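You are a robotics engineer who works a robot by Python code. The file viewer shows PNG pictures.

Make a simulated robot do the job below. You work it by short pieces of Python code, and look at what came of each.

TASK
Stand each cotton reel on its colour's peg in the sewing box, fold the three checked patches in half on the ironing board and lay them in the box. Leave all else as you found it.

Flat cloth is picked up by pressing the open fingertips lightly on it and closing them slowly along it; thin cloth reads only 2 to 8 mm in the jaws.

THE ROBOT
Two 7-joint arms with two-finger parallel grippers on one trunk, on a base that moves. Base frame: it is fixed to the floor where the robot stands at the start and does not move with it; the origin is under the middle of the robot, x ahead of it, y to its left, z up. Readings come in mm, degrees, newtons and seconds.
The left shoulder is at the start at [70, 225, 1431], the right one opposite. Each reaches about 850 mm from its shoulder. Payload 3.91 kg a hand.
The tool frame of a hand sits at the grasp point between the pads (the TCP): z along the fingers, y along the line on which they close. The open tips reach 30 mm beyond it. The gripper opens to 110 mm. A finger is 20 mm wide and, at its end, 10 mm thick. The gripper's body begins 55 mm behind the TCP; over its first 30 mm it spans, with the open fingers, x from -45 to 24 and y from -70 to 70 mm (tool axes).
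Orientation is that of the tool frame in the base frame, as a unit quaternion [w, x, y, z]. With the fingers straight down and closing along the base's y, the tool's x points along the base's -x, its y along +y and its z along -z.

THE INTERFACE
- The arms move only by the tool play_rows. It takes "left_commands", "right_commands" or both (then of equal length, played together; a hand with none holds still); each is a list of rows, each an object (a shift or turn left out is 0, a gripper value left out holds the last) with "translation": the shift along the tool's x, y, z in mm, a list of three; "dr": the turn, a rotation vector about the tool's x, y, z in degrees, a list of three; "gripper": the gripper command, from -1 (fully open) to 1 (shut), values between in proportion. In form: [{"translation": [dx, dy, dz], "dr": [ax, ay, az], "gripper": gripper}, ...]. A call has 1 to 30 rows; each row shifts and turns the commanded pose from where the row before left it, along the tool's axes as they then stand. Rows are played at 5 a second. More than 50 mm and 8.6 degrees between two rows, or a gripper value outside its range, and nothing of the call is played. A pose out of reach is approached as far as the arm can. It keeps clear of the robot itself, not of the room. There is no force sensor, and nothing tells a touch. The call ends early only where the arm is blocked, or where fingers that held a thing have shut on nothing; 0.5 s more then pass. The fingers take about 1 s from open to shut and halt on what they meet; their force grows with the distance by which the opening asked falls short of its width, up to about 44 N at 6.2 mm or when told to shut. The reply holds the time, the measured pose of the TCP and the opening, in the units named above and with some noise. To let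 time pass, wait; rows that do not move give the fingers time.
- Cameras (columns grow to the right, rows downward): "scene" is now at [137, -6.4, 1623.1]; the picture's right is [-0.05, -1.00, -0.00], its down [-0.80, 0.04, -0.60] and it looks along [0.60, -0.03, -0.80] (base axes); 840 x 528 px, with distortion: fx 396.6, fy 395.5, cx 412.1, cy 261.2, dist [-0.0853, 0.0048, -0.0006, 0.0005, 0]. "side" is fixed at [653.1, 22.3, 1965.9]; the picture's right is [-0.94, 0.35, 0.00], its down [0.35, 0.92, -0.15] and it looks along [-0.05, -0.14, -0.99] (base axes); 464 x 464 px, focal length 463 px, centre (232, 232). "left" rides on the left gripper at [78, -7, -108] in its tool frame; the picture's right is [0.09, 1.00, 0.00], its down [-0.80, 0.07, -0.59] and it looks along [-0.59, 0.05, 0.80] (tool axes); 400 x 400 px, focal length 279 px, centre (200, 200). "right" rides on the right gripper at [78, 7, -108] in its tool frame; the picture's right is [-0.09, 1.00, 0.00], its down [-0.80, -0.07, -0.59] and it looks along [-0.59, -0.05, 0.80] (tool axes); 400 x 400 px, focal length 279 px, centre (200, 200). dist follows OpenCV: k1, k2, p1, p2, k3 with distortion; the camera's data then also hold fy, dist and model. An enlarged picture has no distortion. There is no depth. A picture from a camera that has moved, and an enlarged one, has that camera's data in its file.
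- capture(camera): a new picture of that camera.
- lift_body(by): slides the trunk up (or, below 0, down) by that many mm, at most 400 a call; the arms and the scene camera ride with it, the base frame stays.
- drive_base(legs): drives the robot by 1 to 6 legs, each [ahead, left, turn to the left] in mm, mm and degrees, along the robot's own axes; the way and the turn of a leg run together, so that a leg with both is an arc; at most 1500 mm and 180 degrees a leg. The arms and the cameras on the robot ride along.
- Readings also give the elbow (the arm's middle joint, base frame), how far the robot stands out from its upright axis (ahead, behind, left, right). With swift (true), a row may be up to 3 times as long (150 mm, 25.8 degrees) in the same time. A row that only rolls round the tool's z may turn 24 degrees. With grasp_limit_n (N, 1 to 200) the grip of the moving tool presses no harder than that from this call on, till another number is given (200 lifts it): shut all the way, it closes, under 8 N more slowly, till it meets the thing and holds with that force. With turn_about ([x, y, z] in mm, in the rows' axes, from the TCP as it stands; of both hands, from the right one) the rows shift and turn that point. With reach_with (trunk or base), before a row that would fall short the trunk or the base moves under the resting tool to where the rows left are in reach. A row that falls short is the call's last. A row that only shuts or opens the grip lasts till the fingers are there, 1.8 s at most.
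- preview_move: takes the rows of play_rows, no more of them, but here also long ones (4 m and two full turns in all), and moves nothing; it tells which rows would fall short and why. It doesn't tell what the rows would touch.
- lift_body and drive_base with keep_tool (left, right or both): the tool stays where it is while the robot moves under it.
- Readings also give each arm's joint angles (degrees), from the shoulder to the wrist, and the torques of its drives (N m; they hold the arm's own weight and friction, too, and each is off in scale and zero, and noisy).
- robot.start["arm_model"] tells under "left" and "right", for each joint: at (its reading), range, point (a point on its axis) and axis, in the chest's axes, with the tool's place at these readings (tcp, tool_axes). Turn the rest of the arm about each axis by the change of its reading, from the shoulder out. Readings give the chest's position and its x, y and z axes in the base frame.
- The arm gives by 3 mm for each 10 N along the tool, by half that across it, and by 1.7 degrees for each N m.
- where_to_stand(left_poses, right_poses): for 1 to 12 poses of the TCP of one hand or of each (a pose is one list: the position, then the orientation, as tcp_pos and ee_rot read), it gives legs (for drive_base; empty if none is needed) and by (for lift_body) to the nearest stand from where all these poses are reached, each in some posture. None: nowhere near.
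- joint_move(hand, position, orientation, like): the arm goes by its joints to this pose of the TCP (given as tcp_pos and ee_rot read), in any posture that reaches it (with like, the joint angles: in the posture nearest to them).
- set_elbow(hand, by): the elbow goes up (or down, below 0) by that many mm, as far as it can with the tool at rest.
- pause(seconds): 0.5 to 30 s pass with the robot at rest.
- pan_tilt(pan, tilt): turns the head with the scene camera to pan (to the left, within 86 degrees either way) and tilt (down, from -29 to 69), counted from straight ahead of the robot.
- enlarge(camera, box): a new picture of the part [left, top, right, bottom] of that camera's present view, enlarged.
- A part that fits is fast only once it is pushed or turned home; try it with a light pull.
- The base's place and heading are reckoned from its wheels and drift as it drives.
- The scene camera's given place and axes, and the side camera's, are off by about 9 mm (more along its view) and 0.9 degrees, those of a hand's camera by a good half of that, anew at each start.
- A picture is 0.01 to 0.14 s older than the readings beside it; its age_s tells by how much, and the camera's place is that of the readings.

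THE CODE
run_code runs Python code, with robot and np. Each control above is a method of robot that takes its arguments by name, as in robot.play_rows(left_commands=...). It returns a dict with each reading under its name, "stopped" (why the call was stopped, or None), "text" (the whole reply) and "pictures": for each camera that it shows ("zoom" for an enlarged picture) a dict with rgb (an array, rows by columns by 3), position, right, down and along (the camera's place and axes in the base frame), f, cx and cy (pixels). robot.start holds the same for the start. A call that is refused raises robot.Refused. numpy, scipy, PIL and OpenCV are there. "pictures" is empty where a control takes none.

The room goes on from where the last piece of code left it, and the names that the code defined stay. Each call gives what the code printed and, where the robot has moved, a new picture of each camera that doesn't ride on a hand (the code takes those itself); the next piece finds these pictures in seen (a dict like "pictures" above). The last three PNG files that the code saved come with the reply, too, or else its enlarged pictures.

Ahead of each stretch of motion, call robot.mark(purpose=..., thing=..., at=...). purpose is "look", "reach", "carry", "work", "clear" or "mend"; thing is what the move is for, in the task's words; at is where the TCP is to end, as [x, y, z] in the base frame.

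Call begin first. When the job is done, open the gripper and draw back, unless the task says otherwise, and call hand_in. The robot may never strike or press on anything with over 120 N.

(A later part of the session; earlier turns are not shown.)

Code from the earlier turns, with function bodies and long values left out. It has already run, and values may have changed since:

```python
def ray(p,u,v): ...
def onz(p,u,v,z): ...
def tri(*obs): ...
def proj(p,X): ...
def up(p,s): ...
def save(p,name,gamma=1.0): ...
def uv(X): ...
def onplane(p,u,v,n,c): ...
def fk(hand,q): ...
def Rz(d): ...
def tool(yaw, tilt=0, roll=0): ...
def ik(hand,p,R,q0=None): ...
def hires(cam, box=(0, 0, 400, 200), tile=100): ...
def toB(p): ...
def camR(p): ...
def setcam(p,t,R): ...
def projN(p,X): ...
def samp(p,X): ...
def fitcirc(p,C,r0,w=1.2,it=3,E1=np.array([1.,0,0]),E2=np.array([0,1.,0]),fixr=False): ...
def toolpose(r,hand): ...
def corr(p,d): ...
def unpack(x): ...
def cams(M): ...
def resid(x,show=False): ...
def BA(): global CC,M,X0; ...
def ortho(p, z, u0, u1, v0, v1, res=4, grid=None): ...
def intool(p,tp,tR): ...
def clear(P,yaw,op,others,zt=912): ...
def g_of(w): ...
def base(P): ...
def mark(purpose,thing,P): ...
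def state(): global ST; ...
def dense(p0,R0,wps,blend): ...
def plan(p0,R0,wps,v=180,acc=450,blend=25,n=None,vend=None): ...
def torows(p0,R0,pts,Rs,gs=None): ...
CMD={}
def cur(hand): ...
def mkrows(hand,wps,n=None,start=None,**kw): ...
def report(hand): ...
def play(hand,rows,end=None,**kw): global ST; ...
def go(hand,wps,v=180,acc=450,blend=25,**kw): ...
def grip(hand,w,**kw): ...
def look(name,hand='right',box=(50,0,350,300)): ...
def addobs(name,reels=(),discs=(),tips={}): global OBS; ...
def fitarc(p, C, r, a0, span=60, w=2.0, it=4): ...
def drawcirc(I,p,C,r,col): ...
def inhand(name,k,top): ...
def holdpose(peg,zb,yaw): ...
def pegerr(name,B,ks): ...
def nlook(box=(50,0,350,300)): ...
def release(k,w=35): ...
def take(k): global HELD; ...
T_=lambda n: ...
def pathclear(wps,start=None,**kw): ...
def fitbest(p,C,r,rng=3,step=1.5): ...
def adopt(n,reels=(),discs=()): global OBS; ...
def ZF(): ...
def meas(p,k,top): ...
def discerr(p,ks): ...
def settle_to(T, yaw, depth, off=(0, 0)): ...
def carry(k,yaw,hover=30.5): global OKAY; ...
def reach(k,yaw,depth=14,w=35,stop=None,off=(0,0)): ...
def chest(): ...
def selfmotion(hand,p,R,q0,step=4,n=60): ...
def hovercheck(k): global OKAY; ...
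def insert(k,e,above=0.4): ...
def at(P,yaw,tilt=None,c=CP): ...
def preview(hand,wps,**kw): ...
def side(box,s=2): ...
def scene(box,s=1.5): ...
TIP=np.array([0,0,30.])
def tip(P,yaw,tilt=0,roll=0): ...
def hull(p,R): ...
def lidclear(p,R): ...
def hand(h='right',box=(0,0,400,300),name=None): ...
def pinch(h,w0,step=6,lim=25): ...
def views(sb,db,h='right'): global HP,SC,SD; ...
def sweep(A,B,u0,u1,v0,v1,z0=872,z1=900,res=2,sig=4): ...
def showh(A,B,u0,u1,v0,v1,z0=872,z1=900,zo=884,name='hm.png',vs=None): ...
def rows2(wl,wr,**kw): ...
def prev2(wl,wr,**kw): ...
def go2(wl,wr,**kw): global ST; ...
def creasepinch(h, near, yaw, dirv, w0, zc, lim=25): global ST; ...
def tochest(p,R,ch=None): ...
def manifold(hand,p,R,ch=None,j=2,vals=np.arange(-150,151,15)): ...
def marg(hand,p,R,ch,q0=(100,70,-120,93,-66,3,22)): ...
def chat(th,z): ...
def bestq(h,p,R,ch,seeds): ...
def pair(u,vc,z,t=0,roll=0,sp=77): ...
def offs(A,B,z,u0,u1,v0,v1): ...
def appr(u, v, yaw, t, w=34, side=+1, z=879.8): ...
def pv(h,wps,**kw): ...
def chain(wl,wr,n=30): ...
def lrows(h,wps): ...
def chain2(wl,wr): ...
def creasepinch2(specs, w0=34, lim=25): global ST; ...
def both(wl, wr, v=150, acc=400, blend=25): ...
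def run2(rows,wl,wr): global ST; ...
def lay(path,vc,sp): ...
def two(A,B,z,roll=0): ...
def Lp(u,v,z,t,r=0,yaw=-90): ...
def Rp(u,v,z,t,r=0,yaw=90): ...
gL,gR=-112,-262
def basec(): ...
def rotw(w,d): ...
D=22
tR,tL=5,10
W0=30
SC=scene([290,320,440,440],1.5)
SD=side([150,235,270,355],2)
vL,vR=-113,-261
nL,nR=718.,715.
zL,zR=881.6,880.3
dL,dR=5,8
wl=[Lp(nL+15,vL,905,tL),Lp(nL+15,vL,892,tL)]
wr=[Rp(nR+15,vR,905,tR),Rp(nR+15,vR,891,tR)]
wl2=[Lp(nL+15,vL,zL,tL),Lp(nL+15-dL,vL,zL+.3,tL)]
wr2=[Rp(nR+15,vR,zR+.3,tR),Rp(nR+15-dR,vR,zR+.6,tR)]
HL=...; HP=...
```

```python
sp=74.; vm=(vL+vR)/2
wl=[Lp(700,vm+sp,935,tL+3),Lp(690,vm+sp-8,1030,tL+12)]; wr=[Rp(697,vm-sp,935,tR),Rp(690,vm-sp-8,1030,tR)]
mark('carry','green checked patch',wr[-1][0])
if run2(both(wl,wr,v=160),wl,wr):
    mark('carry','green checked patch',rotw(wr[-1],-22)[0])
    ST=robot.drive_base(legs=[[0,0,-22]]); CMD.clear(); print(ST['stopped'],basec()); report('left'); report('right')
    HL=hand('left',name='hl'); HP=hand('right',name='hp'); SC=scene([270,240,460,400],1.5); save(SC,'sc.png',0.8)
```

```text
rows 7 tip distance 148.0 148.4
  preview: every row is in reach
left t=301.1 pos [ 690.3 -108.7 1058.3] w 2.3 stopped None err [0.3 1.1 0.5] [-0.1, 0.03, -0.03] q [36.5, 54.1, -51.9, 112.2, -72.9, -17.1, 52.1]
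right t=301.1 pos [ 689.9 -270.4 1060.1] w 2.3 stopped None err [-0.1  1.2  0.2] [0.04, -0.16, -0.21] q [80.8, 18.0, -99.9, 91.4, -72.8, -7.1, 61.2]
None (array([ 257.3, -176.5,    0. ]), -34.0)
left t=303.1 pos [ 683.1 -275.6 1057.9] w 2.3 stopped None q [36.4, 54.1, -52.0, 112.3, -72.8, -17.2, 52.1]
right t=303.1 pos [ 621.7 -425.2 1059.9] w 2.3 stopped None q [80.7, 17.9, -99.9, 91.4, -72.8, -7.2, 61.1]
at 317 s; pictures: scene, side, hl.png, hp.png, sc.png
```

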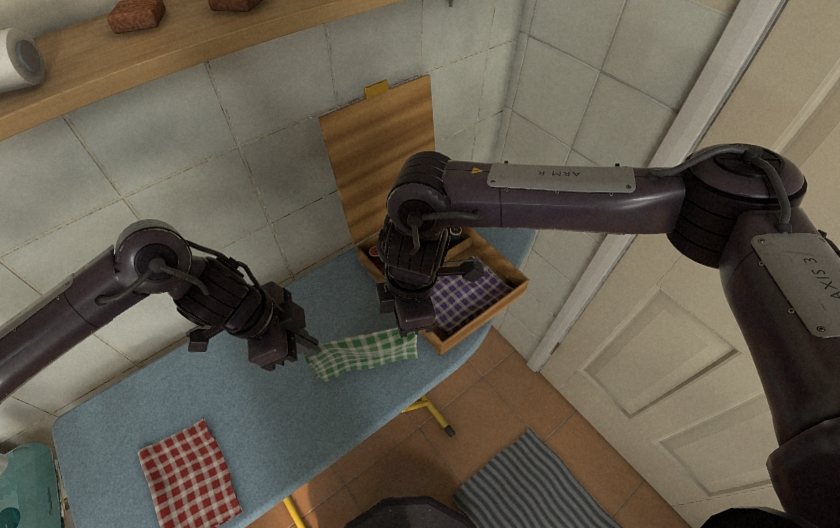

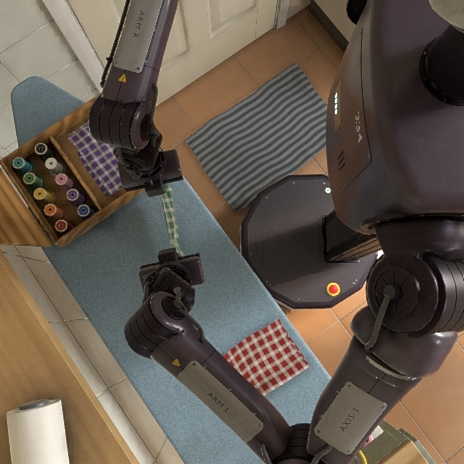

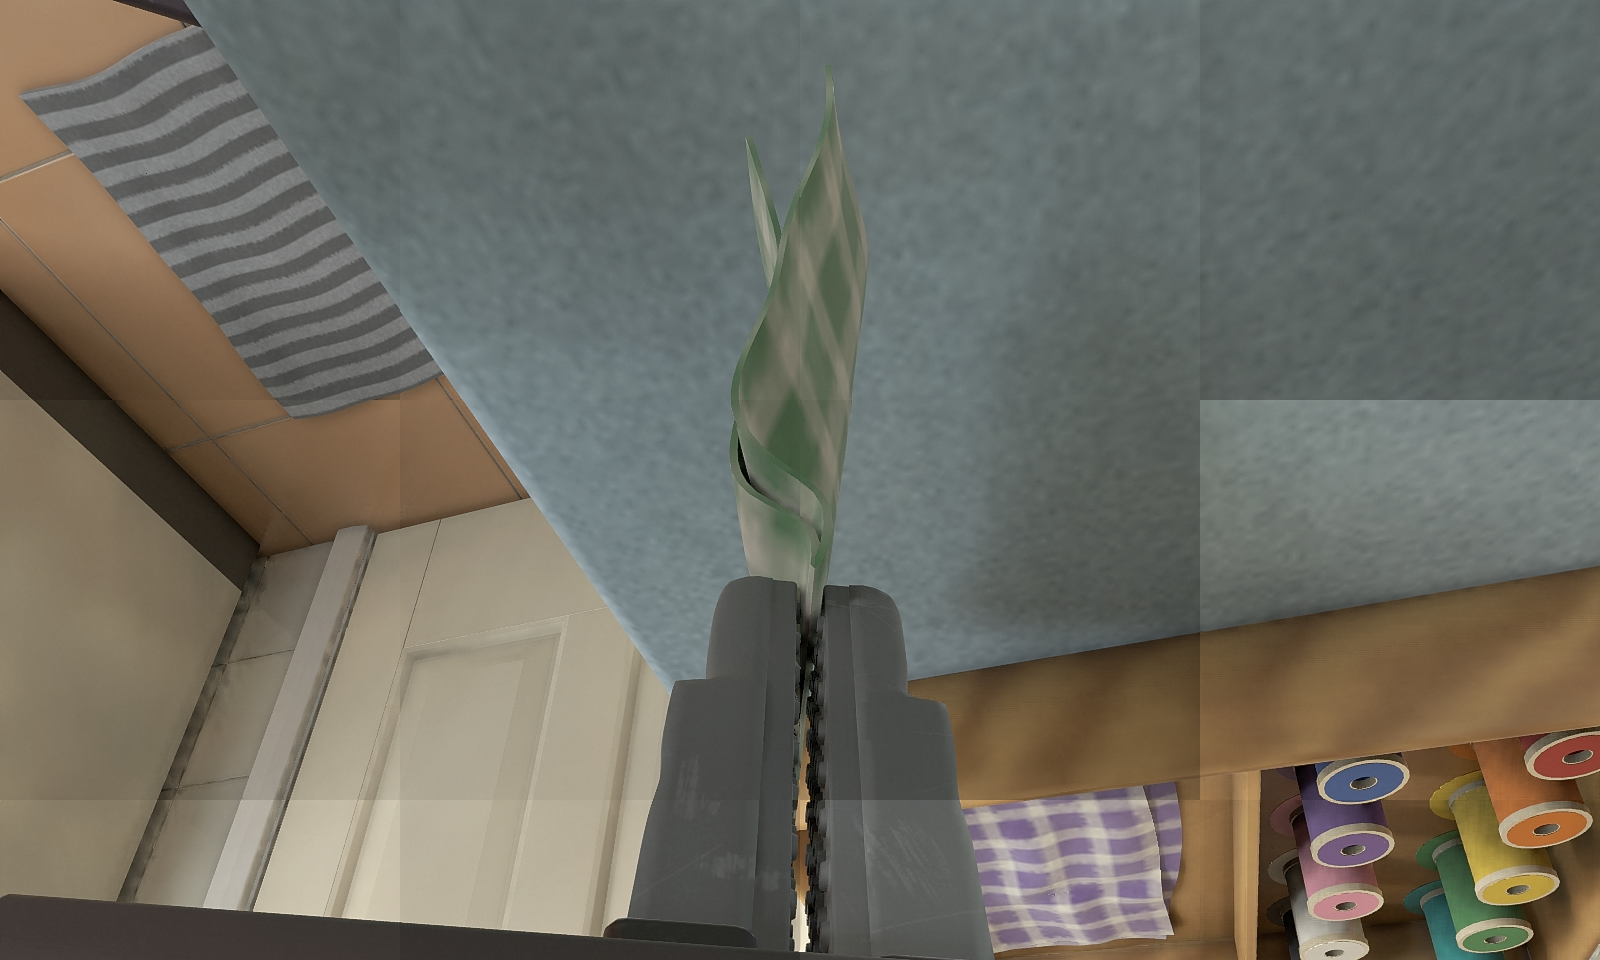

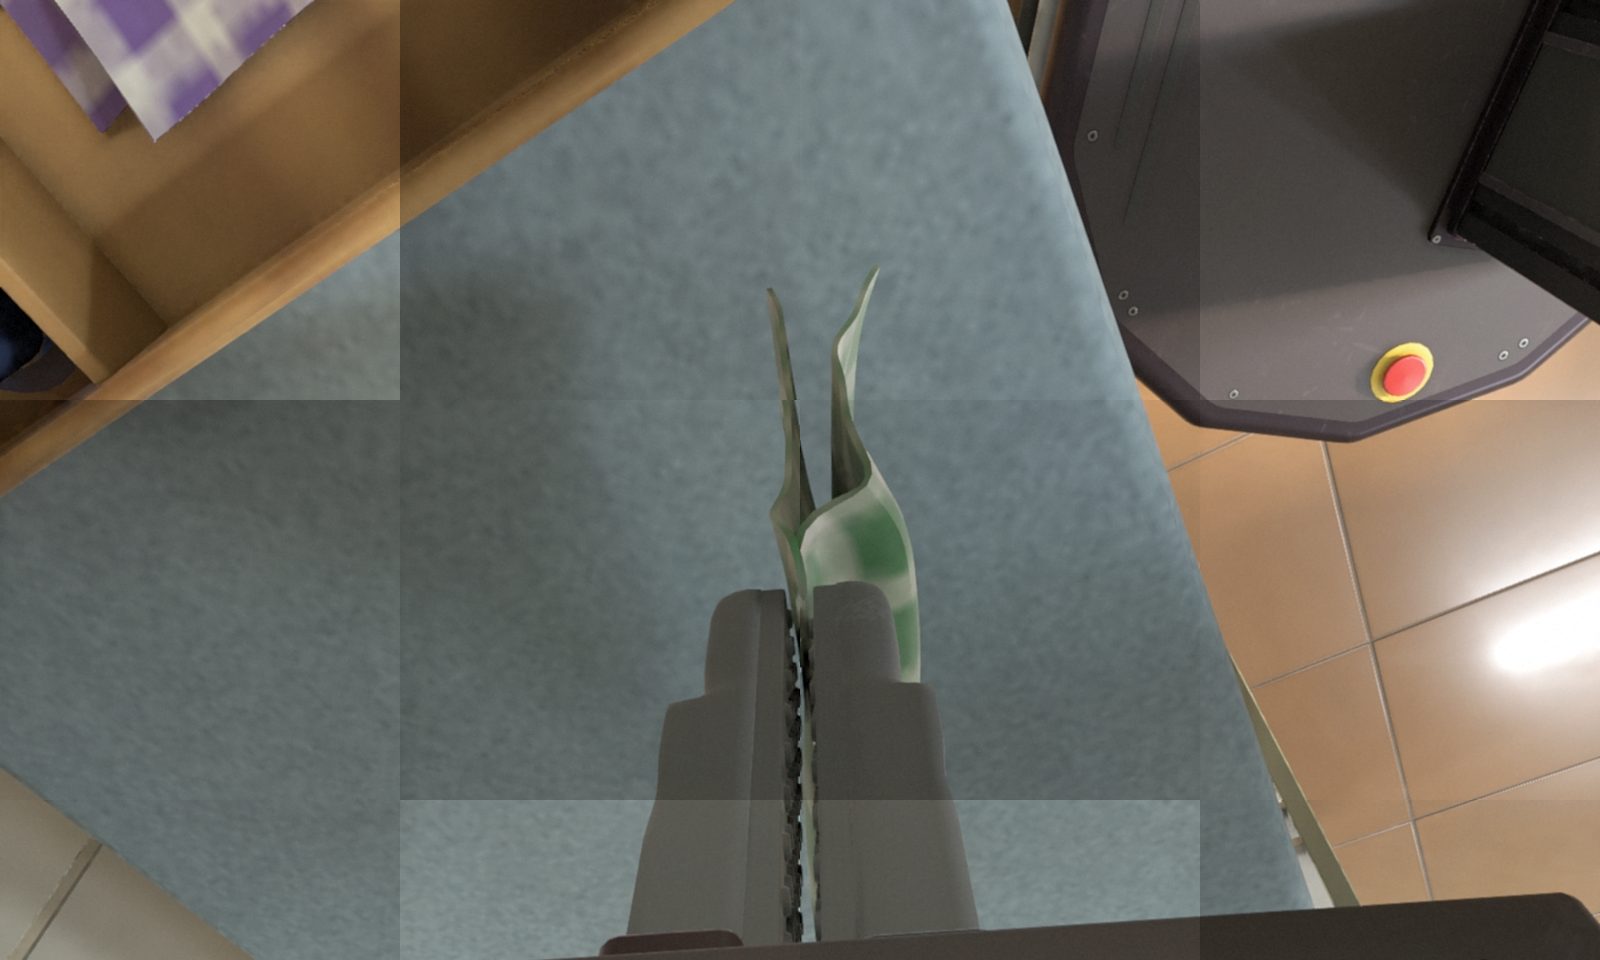

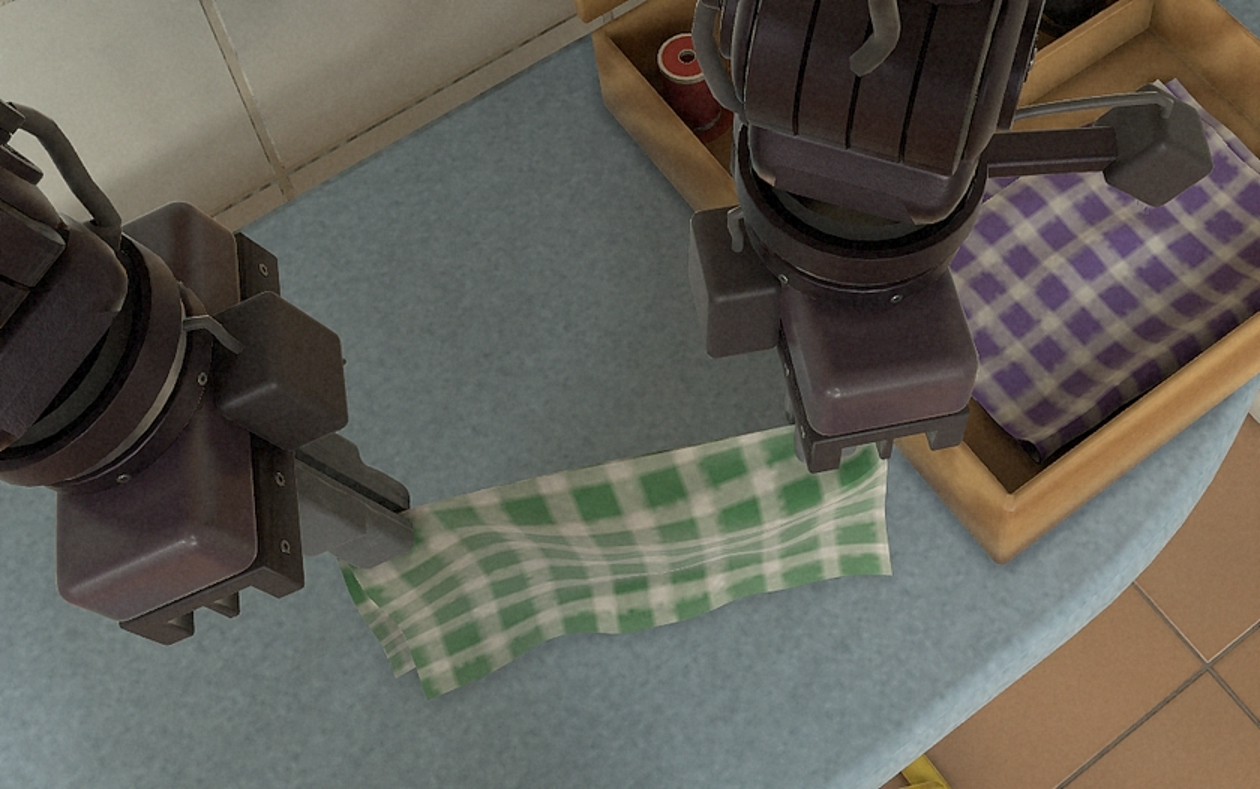

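```python
print('near-left',tri((HL,748,137),(SC,428,698))); print('far-left',tri((HL,829,64),(SC,397,678))); print('near-right',tri((HP,878,267),(SC,891,575)))
for h in ('left','right'): p,R=cur(h); print(h,p+R@TIP)
SD=side([20,85,170,225],2); SCb=scene([370,210,550,360],1.5); print(offs(SD,SCb,889,625,725,-600,-530))
pl=cur('left')[0]+cur('left')[1]@TIP; pr=cur('right')[0]+cur('right')[1]@TIP; print(np.linalg.norm(pl-pr))
vc=-611
def LR(uc,vc_,z,a,tl,r,tr=5,dz=0):
    d=Rz(a)@[0,sp,0]
    return tip([uc+d[0],vc_+d[1],z+dz],-90+a,tl,-r),tip([uc-d[0],vc_-d[1],z],90+a,tr,r)
path=[(675,-385,1062,-19,26,-3),(720,-490,1064,-10,27,-10),(768,vc+10,1056,-1,26,-20),(780,vc,1040,0,25,-22),(772,vc,1022,0,24,-22)]
path2=[(735,vc,1003,0,22,-18),(690,vc,978,0,18,-14),(655,vc,943,0,14,-12),(639,vc,914,0,12,-10),(633,vc,897,0,11,-10)]
W=[LR(*q) for q in path+path2]; wl=[w[0] for w in W]; wr=[w[1] for w in W]
rows=both(wl,wr,v=150,blend=20); print(robot.preview_move(**rows)['text']); print(pathclear(wr),pathclear(wl,start=cur('left')))
```

```text
near-left (array([ 668.8, -273.7,  912. ]), [0.050799637154105556, 0.050799637154166646])
far-left (array([ 685.7, -268.5,  905.1]), [0.4153015208624053, 0.4153015208622933])
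near-right (array([ 598. , -437.6,  931.8]), [0.15583879206402715, 0.1558387920639404])
left [ 678.8 -286.  1030.1]
right [ 622.8 -422.9 1030. ]
true-minus-reckoned du -0.8 dv -0.2 q 0.32
147.8929640439458
rows 20 tip distance 146.8 148.2
every row is in reach
118.9 109.5
at 322 s; pictures: scene, side, 1471_zoom.png, 1472_zoom.png
```

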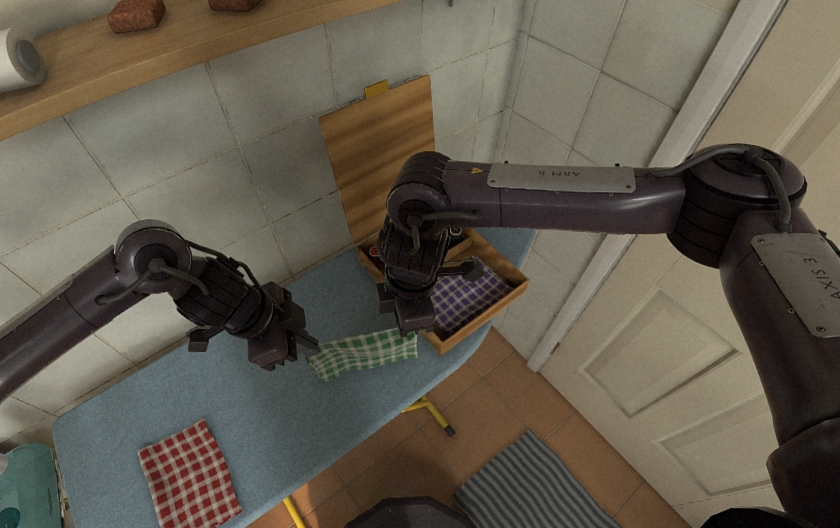

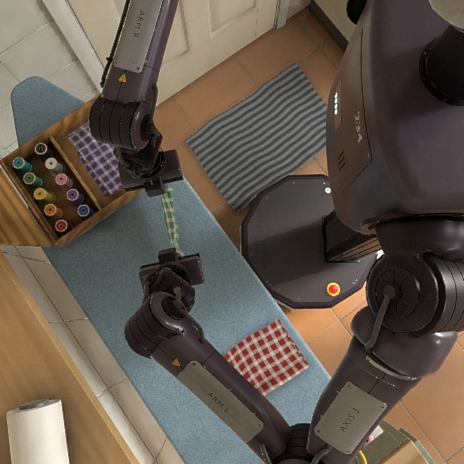

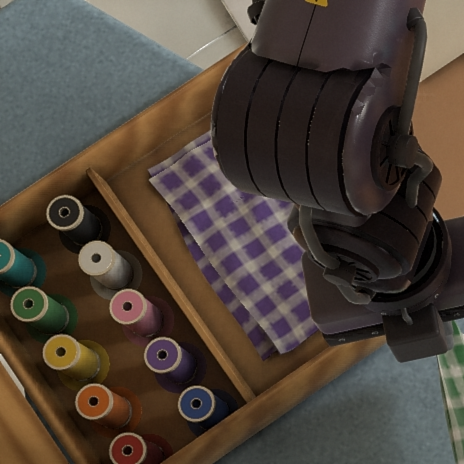

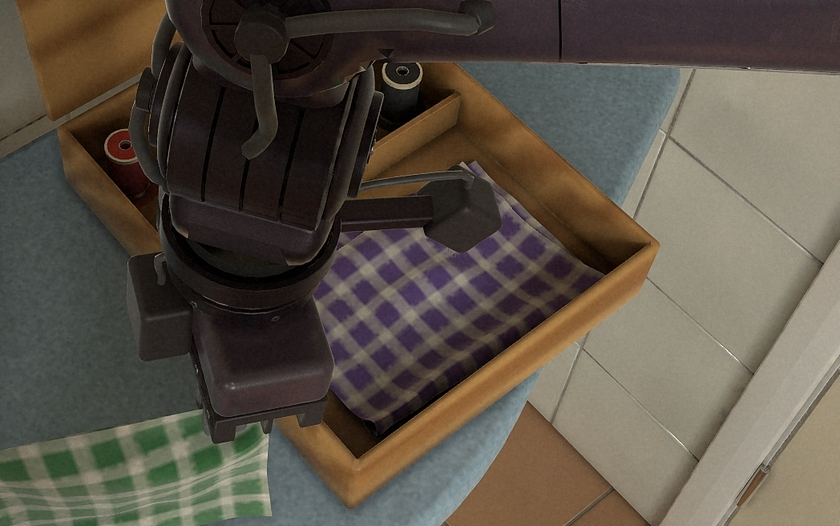

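```python
a1=onz(SCb,647*1.5,243*1.5,934); a2=onz(SCb,357*1.5,459*1.5,934); print(a1,a2)
if abs(a1[0]-598.6)<3.5 and abs(a1[1]+727)<5:
    mark('carry','green checked patch',wr[-1][0])
    n1=len(path)
    run2(both(wl[:n1],wr[:n1],v=170,blend=25),wl[:n1],wr[:n1])
    run2(both(wl[n1:],wr[n1:],v=100,acc=300,blend=18),wl[n1:],wr[n1:])
    HL=hand('left',name='hl'); HP=hand('right',name='hp'); SD=side([20,85,170,225],2); save(SD,'sd.png',0.8)
```

```text
[ 600.9 -724.9  934. ] [ 595.8 -494.3  934. ]
rows 12 tip distance 147.0 148.0
  preview: every row is in reach
left t=326.5 pos [ 761.2 -525.4 1047.4] w 2.3 stopped None err [-0.5 -0.6 -0. ] [0.06, -0.0, -0.04] q [52.8, 15.2, -66.6, 73.3, -47.5, -48.9, 49.7]
right t=326.5 pos [ 760.  -688.7 1050. ] w 2.3 stopped None err [-0.8 -1.   0.3] [-0.19, 0.06, 0.07] q [81.2, 16.6, -107.9, 40.2, -47.9, 16.5, -3.1]
rows 11 tip distance 147.9 148.1
  preview: every row is in reach
left t=329.4 pos [ 627.  -531.7  926.7] w 2.3 stopped None err [-0.8 -0.4  0.7] [-0.1, -0.14, -0.1] q [44.7, -3.1, -69.8, 53.0, -50.0, -51.8, 55.3]
right t=329.4 pos [ 626.  -687.9  926.3] w 2.3 stopped None err [-1.8 -0.2 -0.1] [0.2, -0.5, -0.24] q [71.7, 27.2, -112.1, 52.2, -45.4, 10.2, -3.0]
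at 330 s; pictures: scene, side, hl.png, hp.png, sd.png
```

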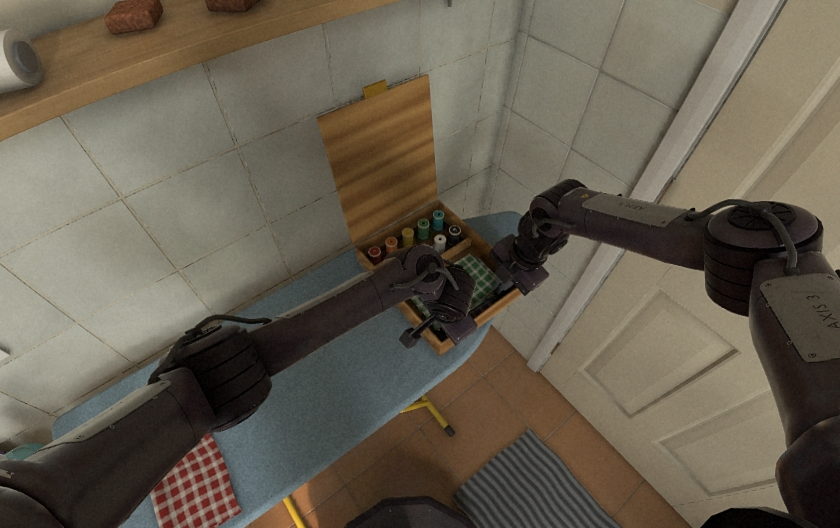

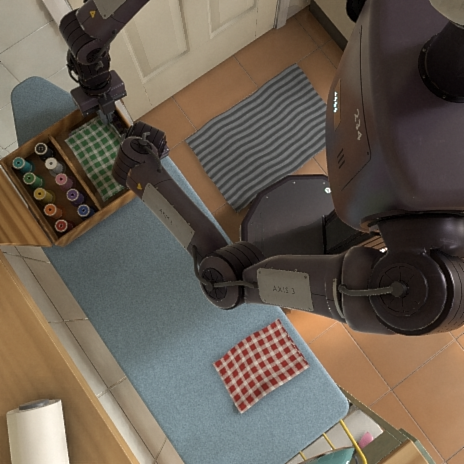

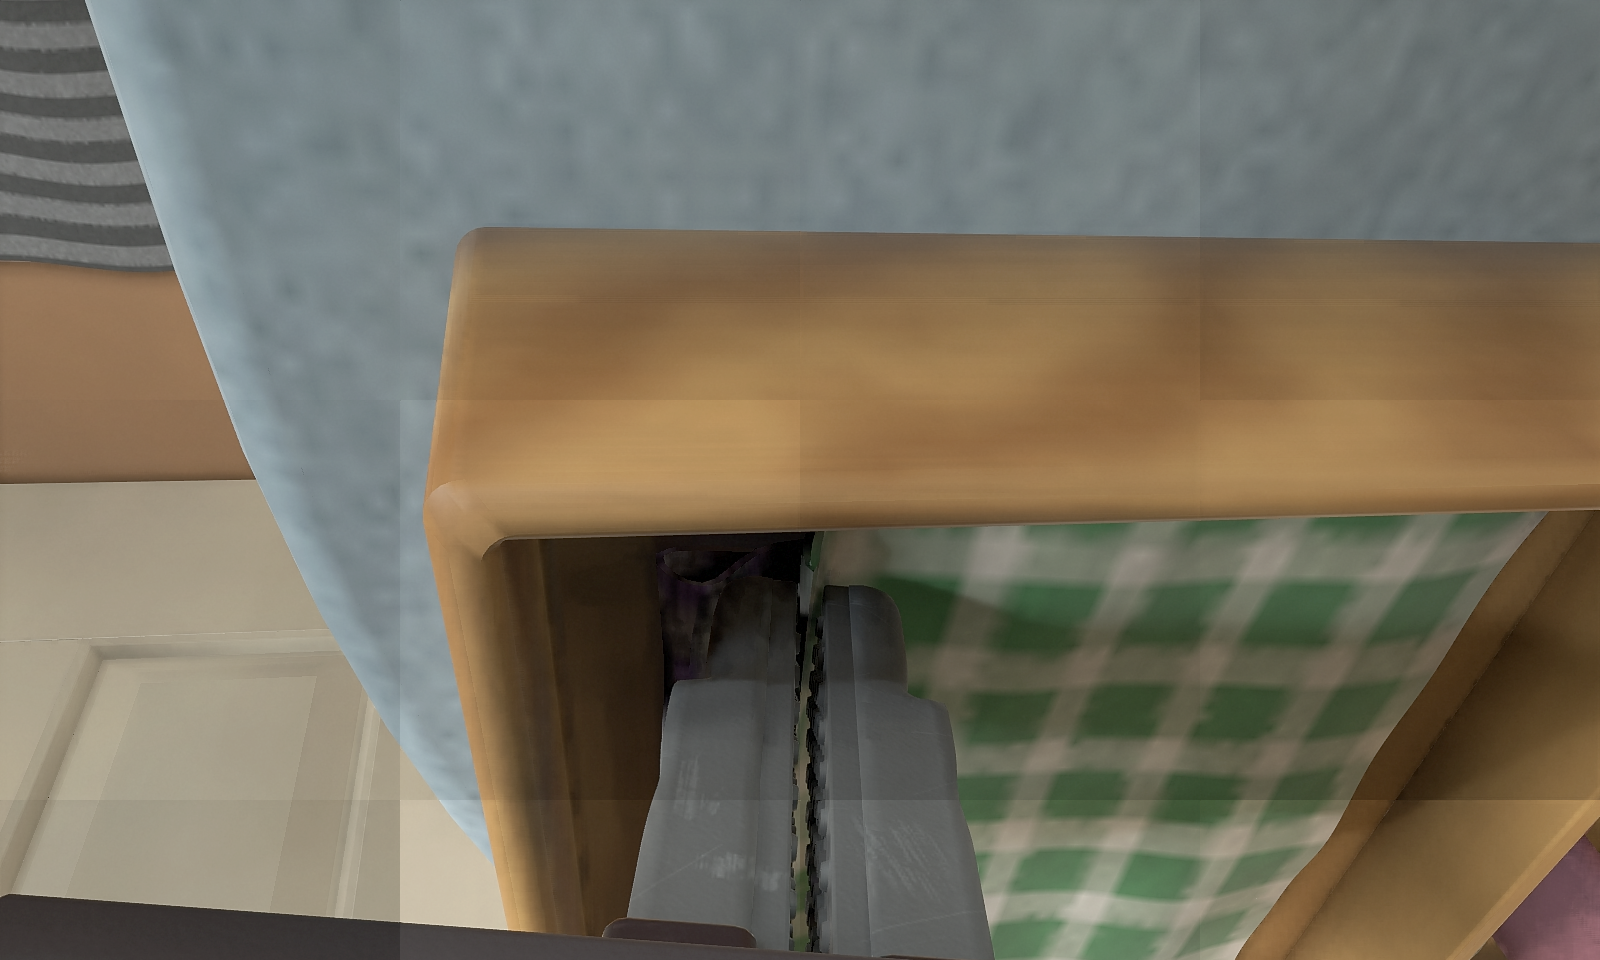

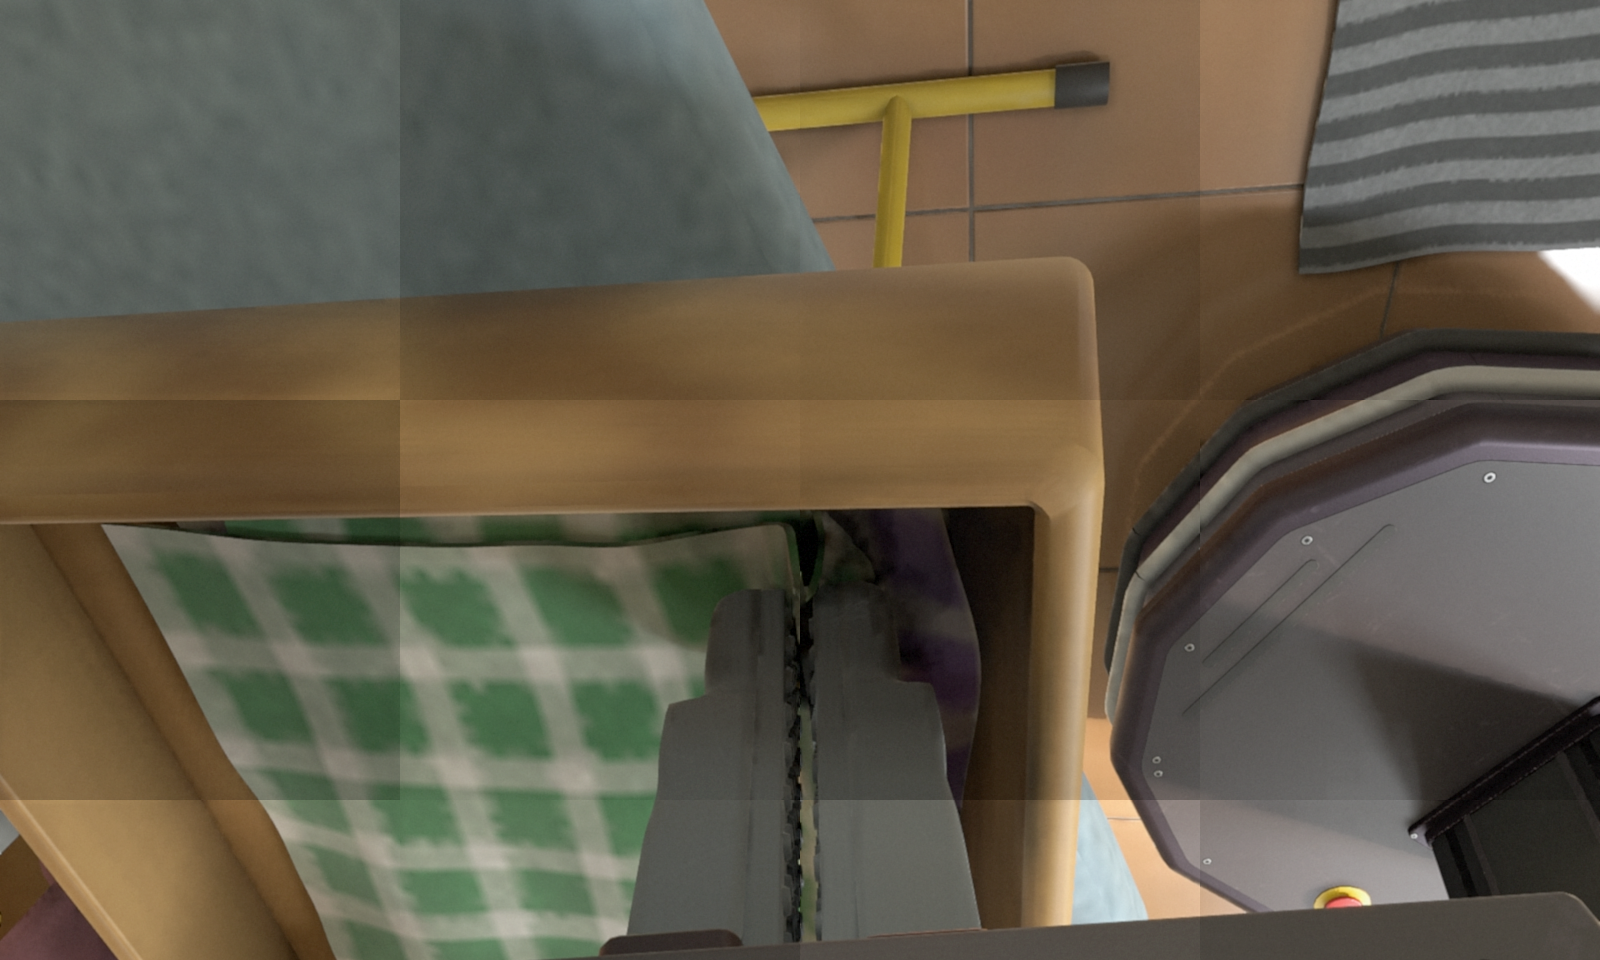

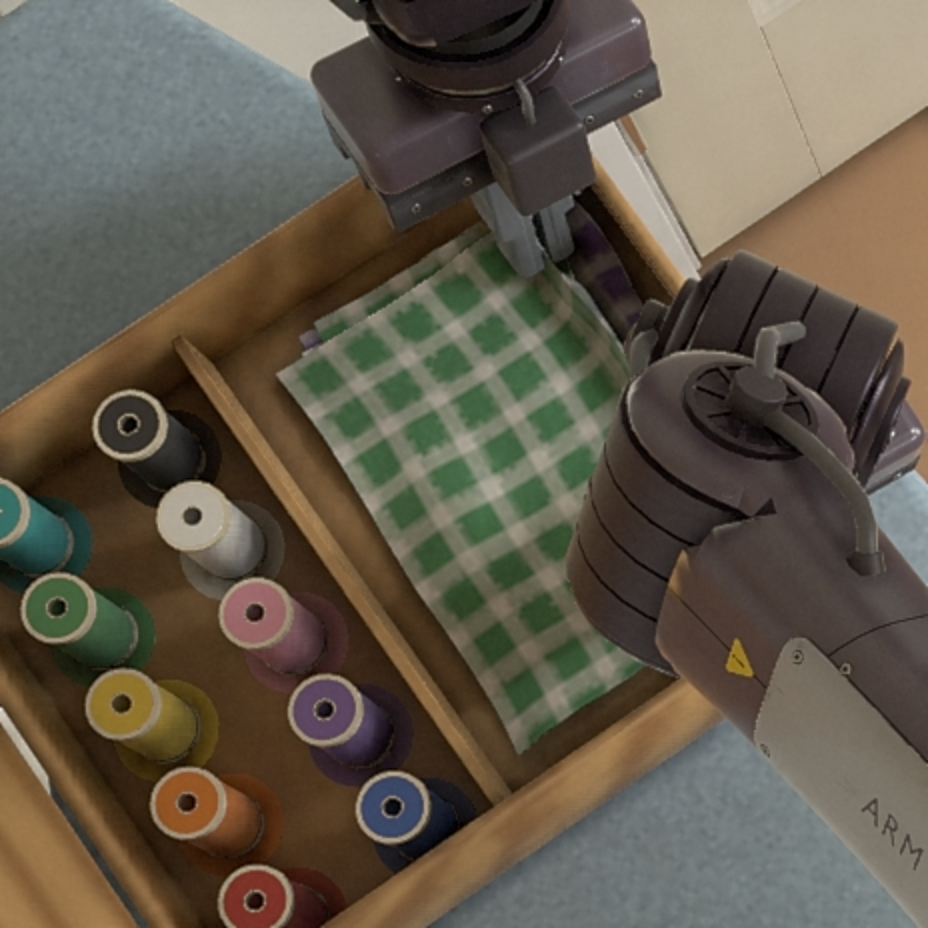

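```python
mark('clear','green checked patch',tip([700,-665,975],60,0,0)[0])
L_,R_=LR(636,vc,896,0,11,-10)
z=[{'gripper':g_of(14)}]*1+[{}]*3
ST=robot.play_rows(left_commands=mkrows('left',[L_],n=1)+z,right_commands=mkrows('right',[R_],n=1)+z); CMD['left']=L_; CMD['right']=R_; report('left'); report('right')
wl=[tip([637,vc+sp,930],-90,13,8)+(14,),tip([646,vc+sp+15,968],-90,22,4)+(24,),tip([680,-380,975],-90,26,0)+(30,)]
wr=[tip([637,vc-sp,930],90,4,-8)+(14,),tip([652,vc-sp+5,968],90,3,-4)+(30,),tip([685,-665,985],90,3,-3)+(30,)]
if prev2(wl,wr):
    go2(wl,wr)
    HP=hand('right',name='hp'); SD=side([20,85,170,225],2); SC=scene([370,210,550,360],1.5)
    save(np.hstack([ortho(p,890,590,780,-735,-485,3,20) for p in (SD,SC)]),'o4.png')
```

```text
left t=331.8 pos [ 630.3 -531.9  924.4] w 14.1 stopped None err [-0.6 -0.6 -0.6] [-0.01, -0.07, -0.1] q [44.9, -3.2, -69.9, 52.3, -49.6, -51.4, 54.9]
right t=331.8 pos [ 630.4 -688.6  925.3] w 14.4 stopped None err [-0.4 -1.  -0.1] [0.05, -0.32, -0.18] q [71.7, 25.9, -112.3, 50.4, -45.9, 10.9, -3.2]
  preview: every row is in reach
left t=334.5 pos [ 680.5 -367.5 1001.9] w 30.4 stopped None err [ 0.5 -0.7 -0.1] [0.14, 0.09, -0.1] q [30.0, 38.0, -52.3, 100.4, -58.9, -34.9, 60.1]
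right t=334.5 pos [ 683.1 -667.5 1014.7] w 30.4 stopped None err [-0.3 -1.  -0.2] [0.13, -0.52, 0.12] q [81.3, 14.9, -112.5, 43.1, -62.8, 14.8, -0.7]
at 335 s; pictures: scene, side, hp.png, o4.png
```

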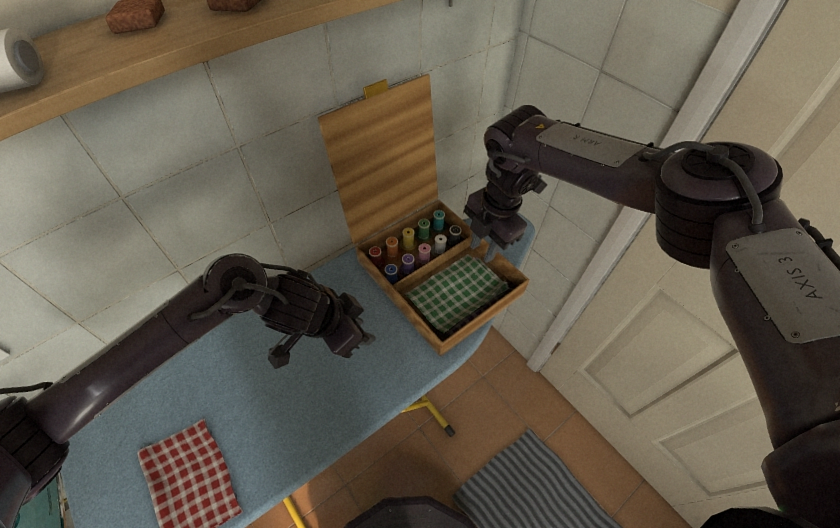

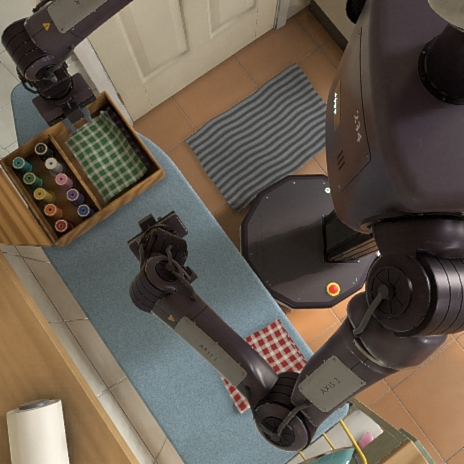

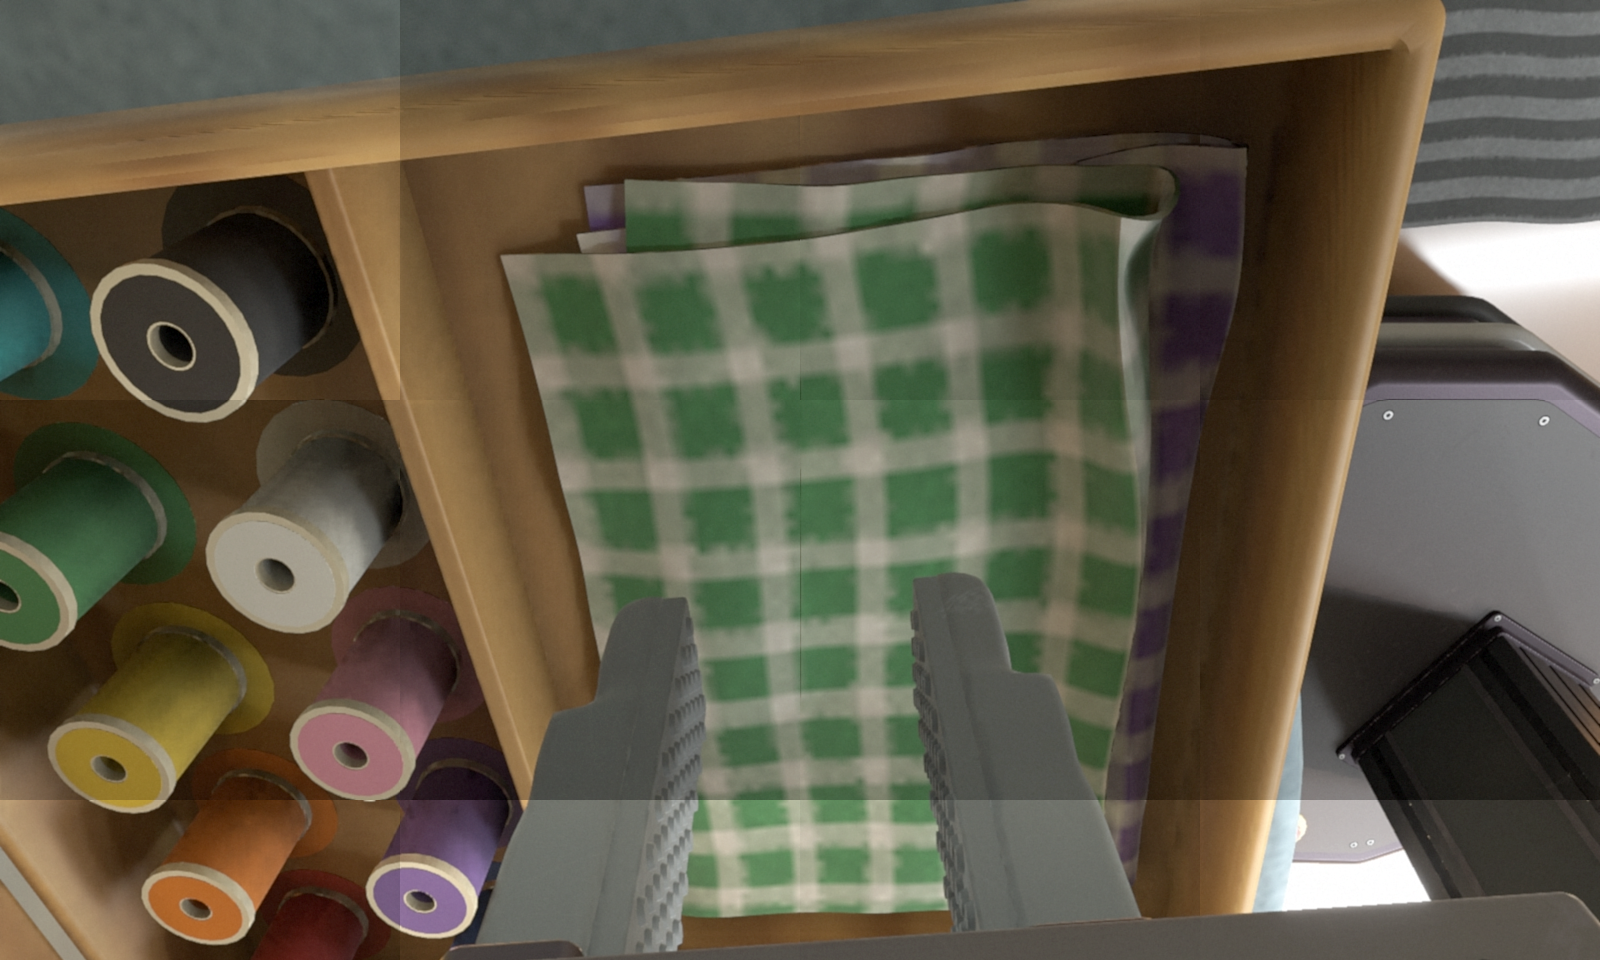

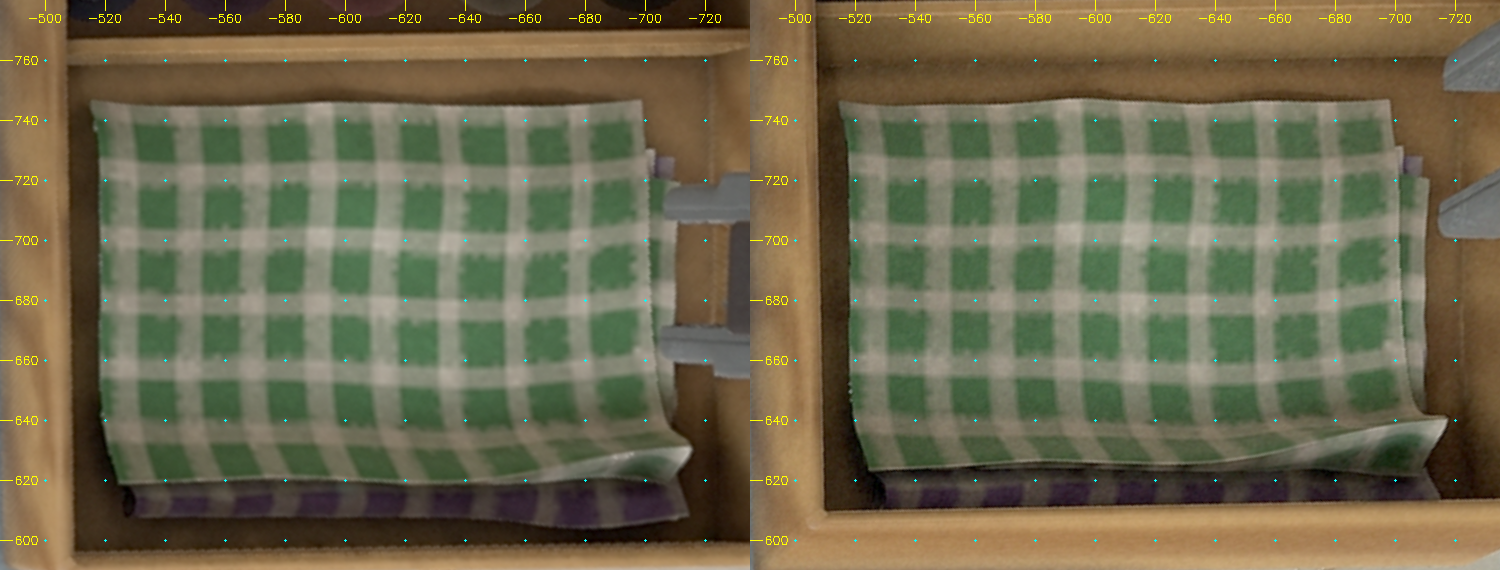

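```python
showh(SC,HP,598,750,-725,-600,880,925,893,vs=[-620,-640,-655,-670,-680,-690,-700])
print('apex',tri((HP,1121,218),(SC,)+tuple(proj(SC,np.array([641,-717,890.]))) ) if 'proj' in globals() else '')
save(SC,'sc.png',0.8)
```

```text
608   616   624   632   640   648   656   664   672   680   688   696   704   712   720   728   736   744
 -620     -     -     -     - 892.0 891.0     -     - 892.5 892.0 892.0 893.0 894.5 895.5     -     - 892.5 891.0
 -640     -     - 907.0     - 892.5 891.5 892.0 893.0 893.0 893.0 893.5 894.0 895.0 896.0 895.5 894.0 892.5 892.0
 -655 918.0     - 904.0     - 892.5 891.5 891.5 892.5 893.0 893.0 893.5 894.0 895.0 895.5 895.5 894.5 893.5 893.5
 -670     -     - 907.5     - 893.5 892.0 891.0 891.5 891.5 892.0 892.5 893.0 894.0 894.5 894.5 893.0 892.0 892.0
 -680 917.5     - 908.0 910.5     - 892.5 891.5 891.5 891.5 892.0 892.5 893.0 893.5 894.0 894.5 893.0 891.5 891.5
 -690     -     -     -     -     - 894.0 893.0 893.0 894.0 894.0 894.5 894.5 894.5 894.5 894.5 892.5 891.0 890.0
 -700     -     -     - 913.0     -     - 894.0 894.0 894.0 894.5 894.5 894.0 894.0 894.5 894.5 891.0 890.5 889.5
apex (array([ 632.5, -702.4,  913.4]), [0.1318881294774994, 0.1318881294777267])
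at 335 s; pictures: hm.png, sc.png
```

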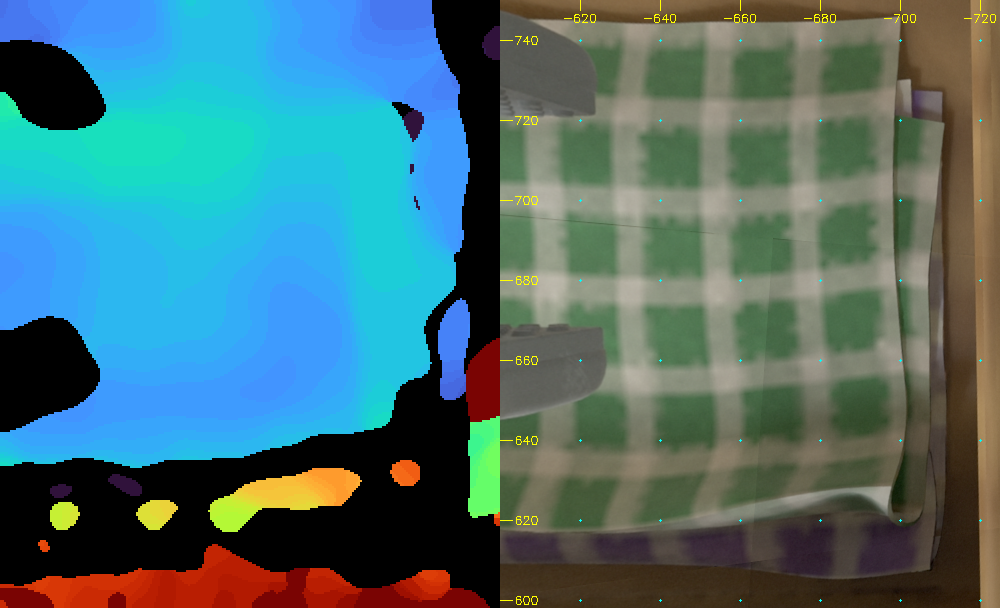

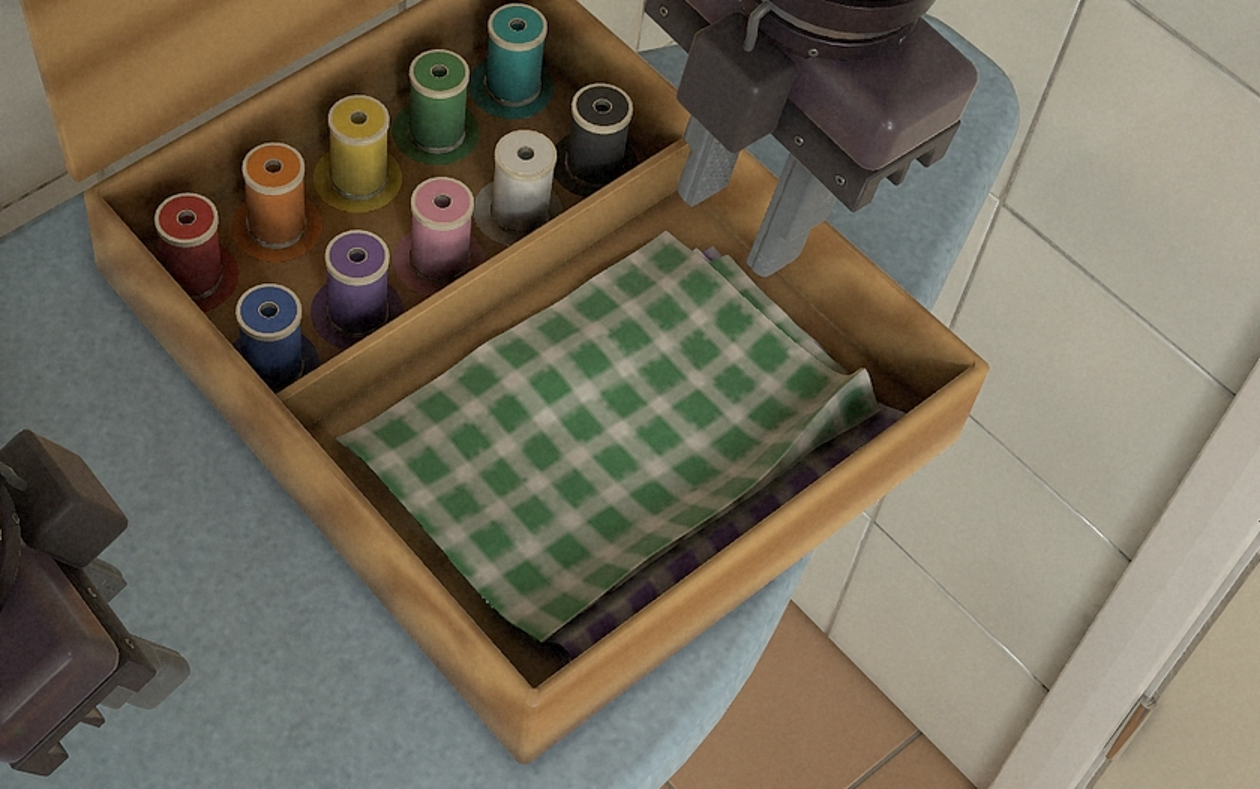

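```python
wps=[tip([668,-684,925],90,0,3)+(0,),tip([662,-686,897],90,0,6),tip([645,-688,896],90,0,6),tip([619,-690,896],90,0,6)]
if preview('right',wps+[tip([622,-688,960],90,0,0)]):
    mark('work','green checked patch',wps[-1][0])
    go('right',wps[:2],v=120,blend=10)
    go('right',wps[2:],v=40,acc=150,blend=5)
    HP=hand('right',name='hp'); SD=side([20,85,170,225],2); SC=scene([370,210,550,360],1.5)
    save(np.hstack([ortho(p,890,590,780,-735,-485,3,20) for p in (SD,SC)]),'o4.png')
```

```text
preview: every row is in reach
right t=338.8 pos [ 665.8 -687.8  925.4] w 0.0 stopped None err [ 0.6 -1.8 -1.4] [0.2, -0.06, -0.13] q [55.2, 2.1, -15.7, 11.6, -31.8, -67.8, -87.5]
right t=340.6 pos [ 622.1 -690.5  925.3] w 0.0 stopped None err [-0.1 -0.5 -0.5] [0.11, -0.13, -0.12] q [41.8, 8.4, -11.3, 35.0, -49.2, -75.6, -73.4]
at 341 s; pictures: scene, side, hp.png, o4.png
```

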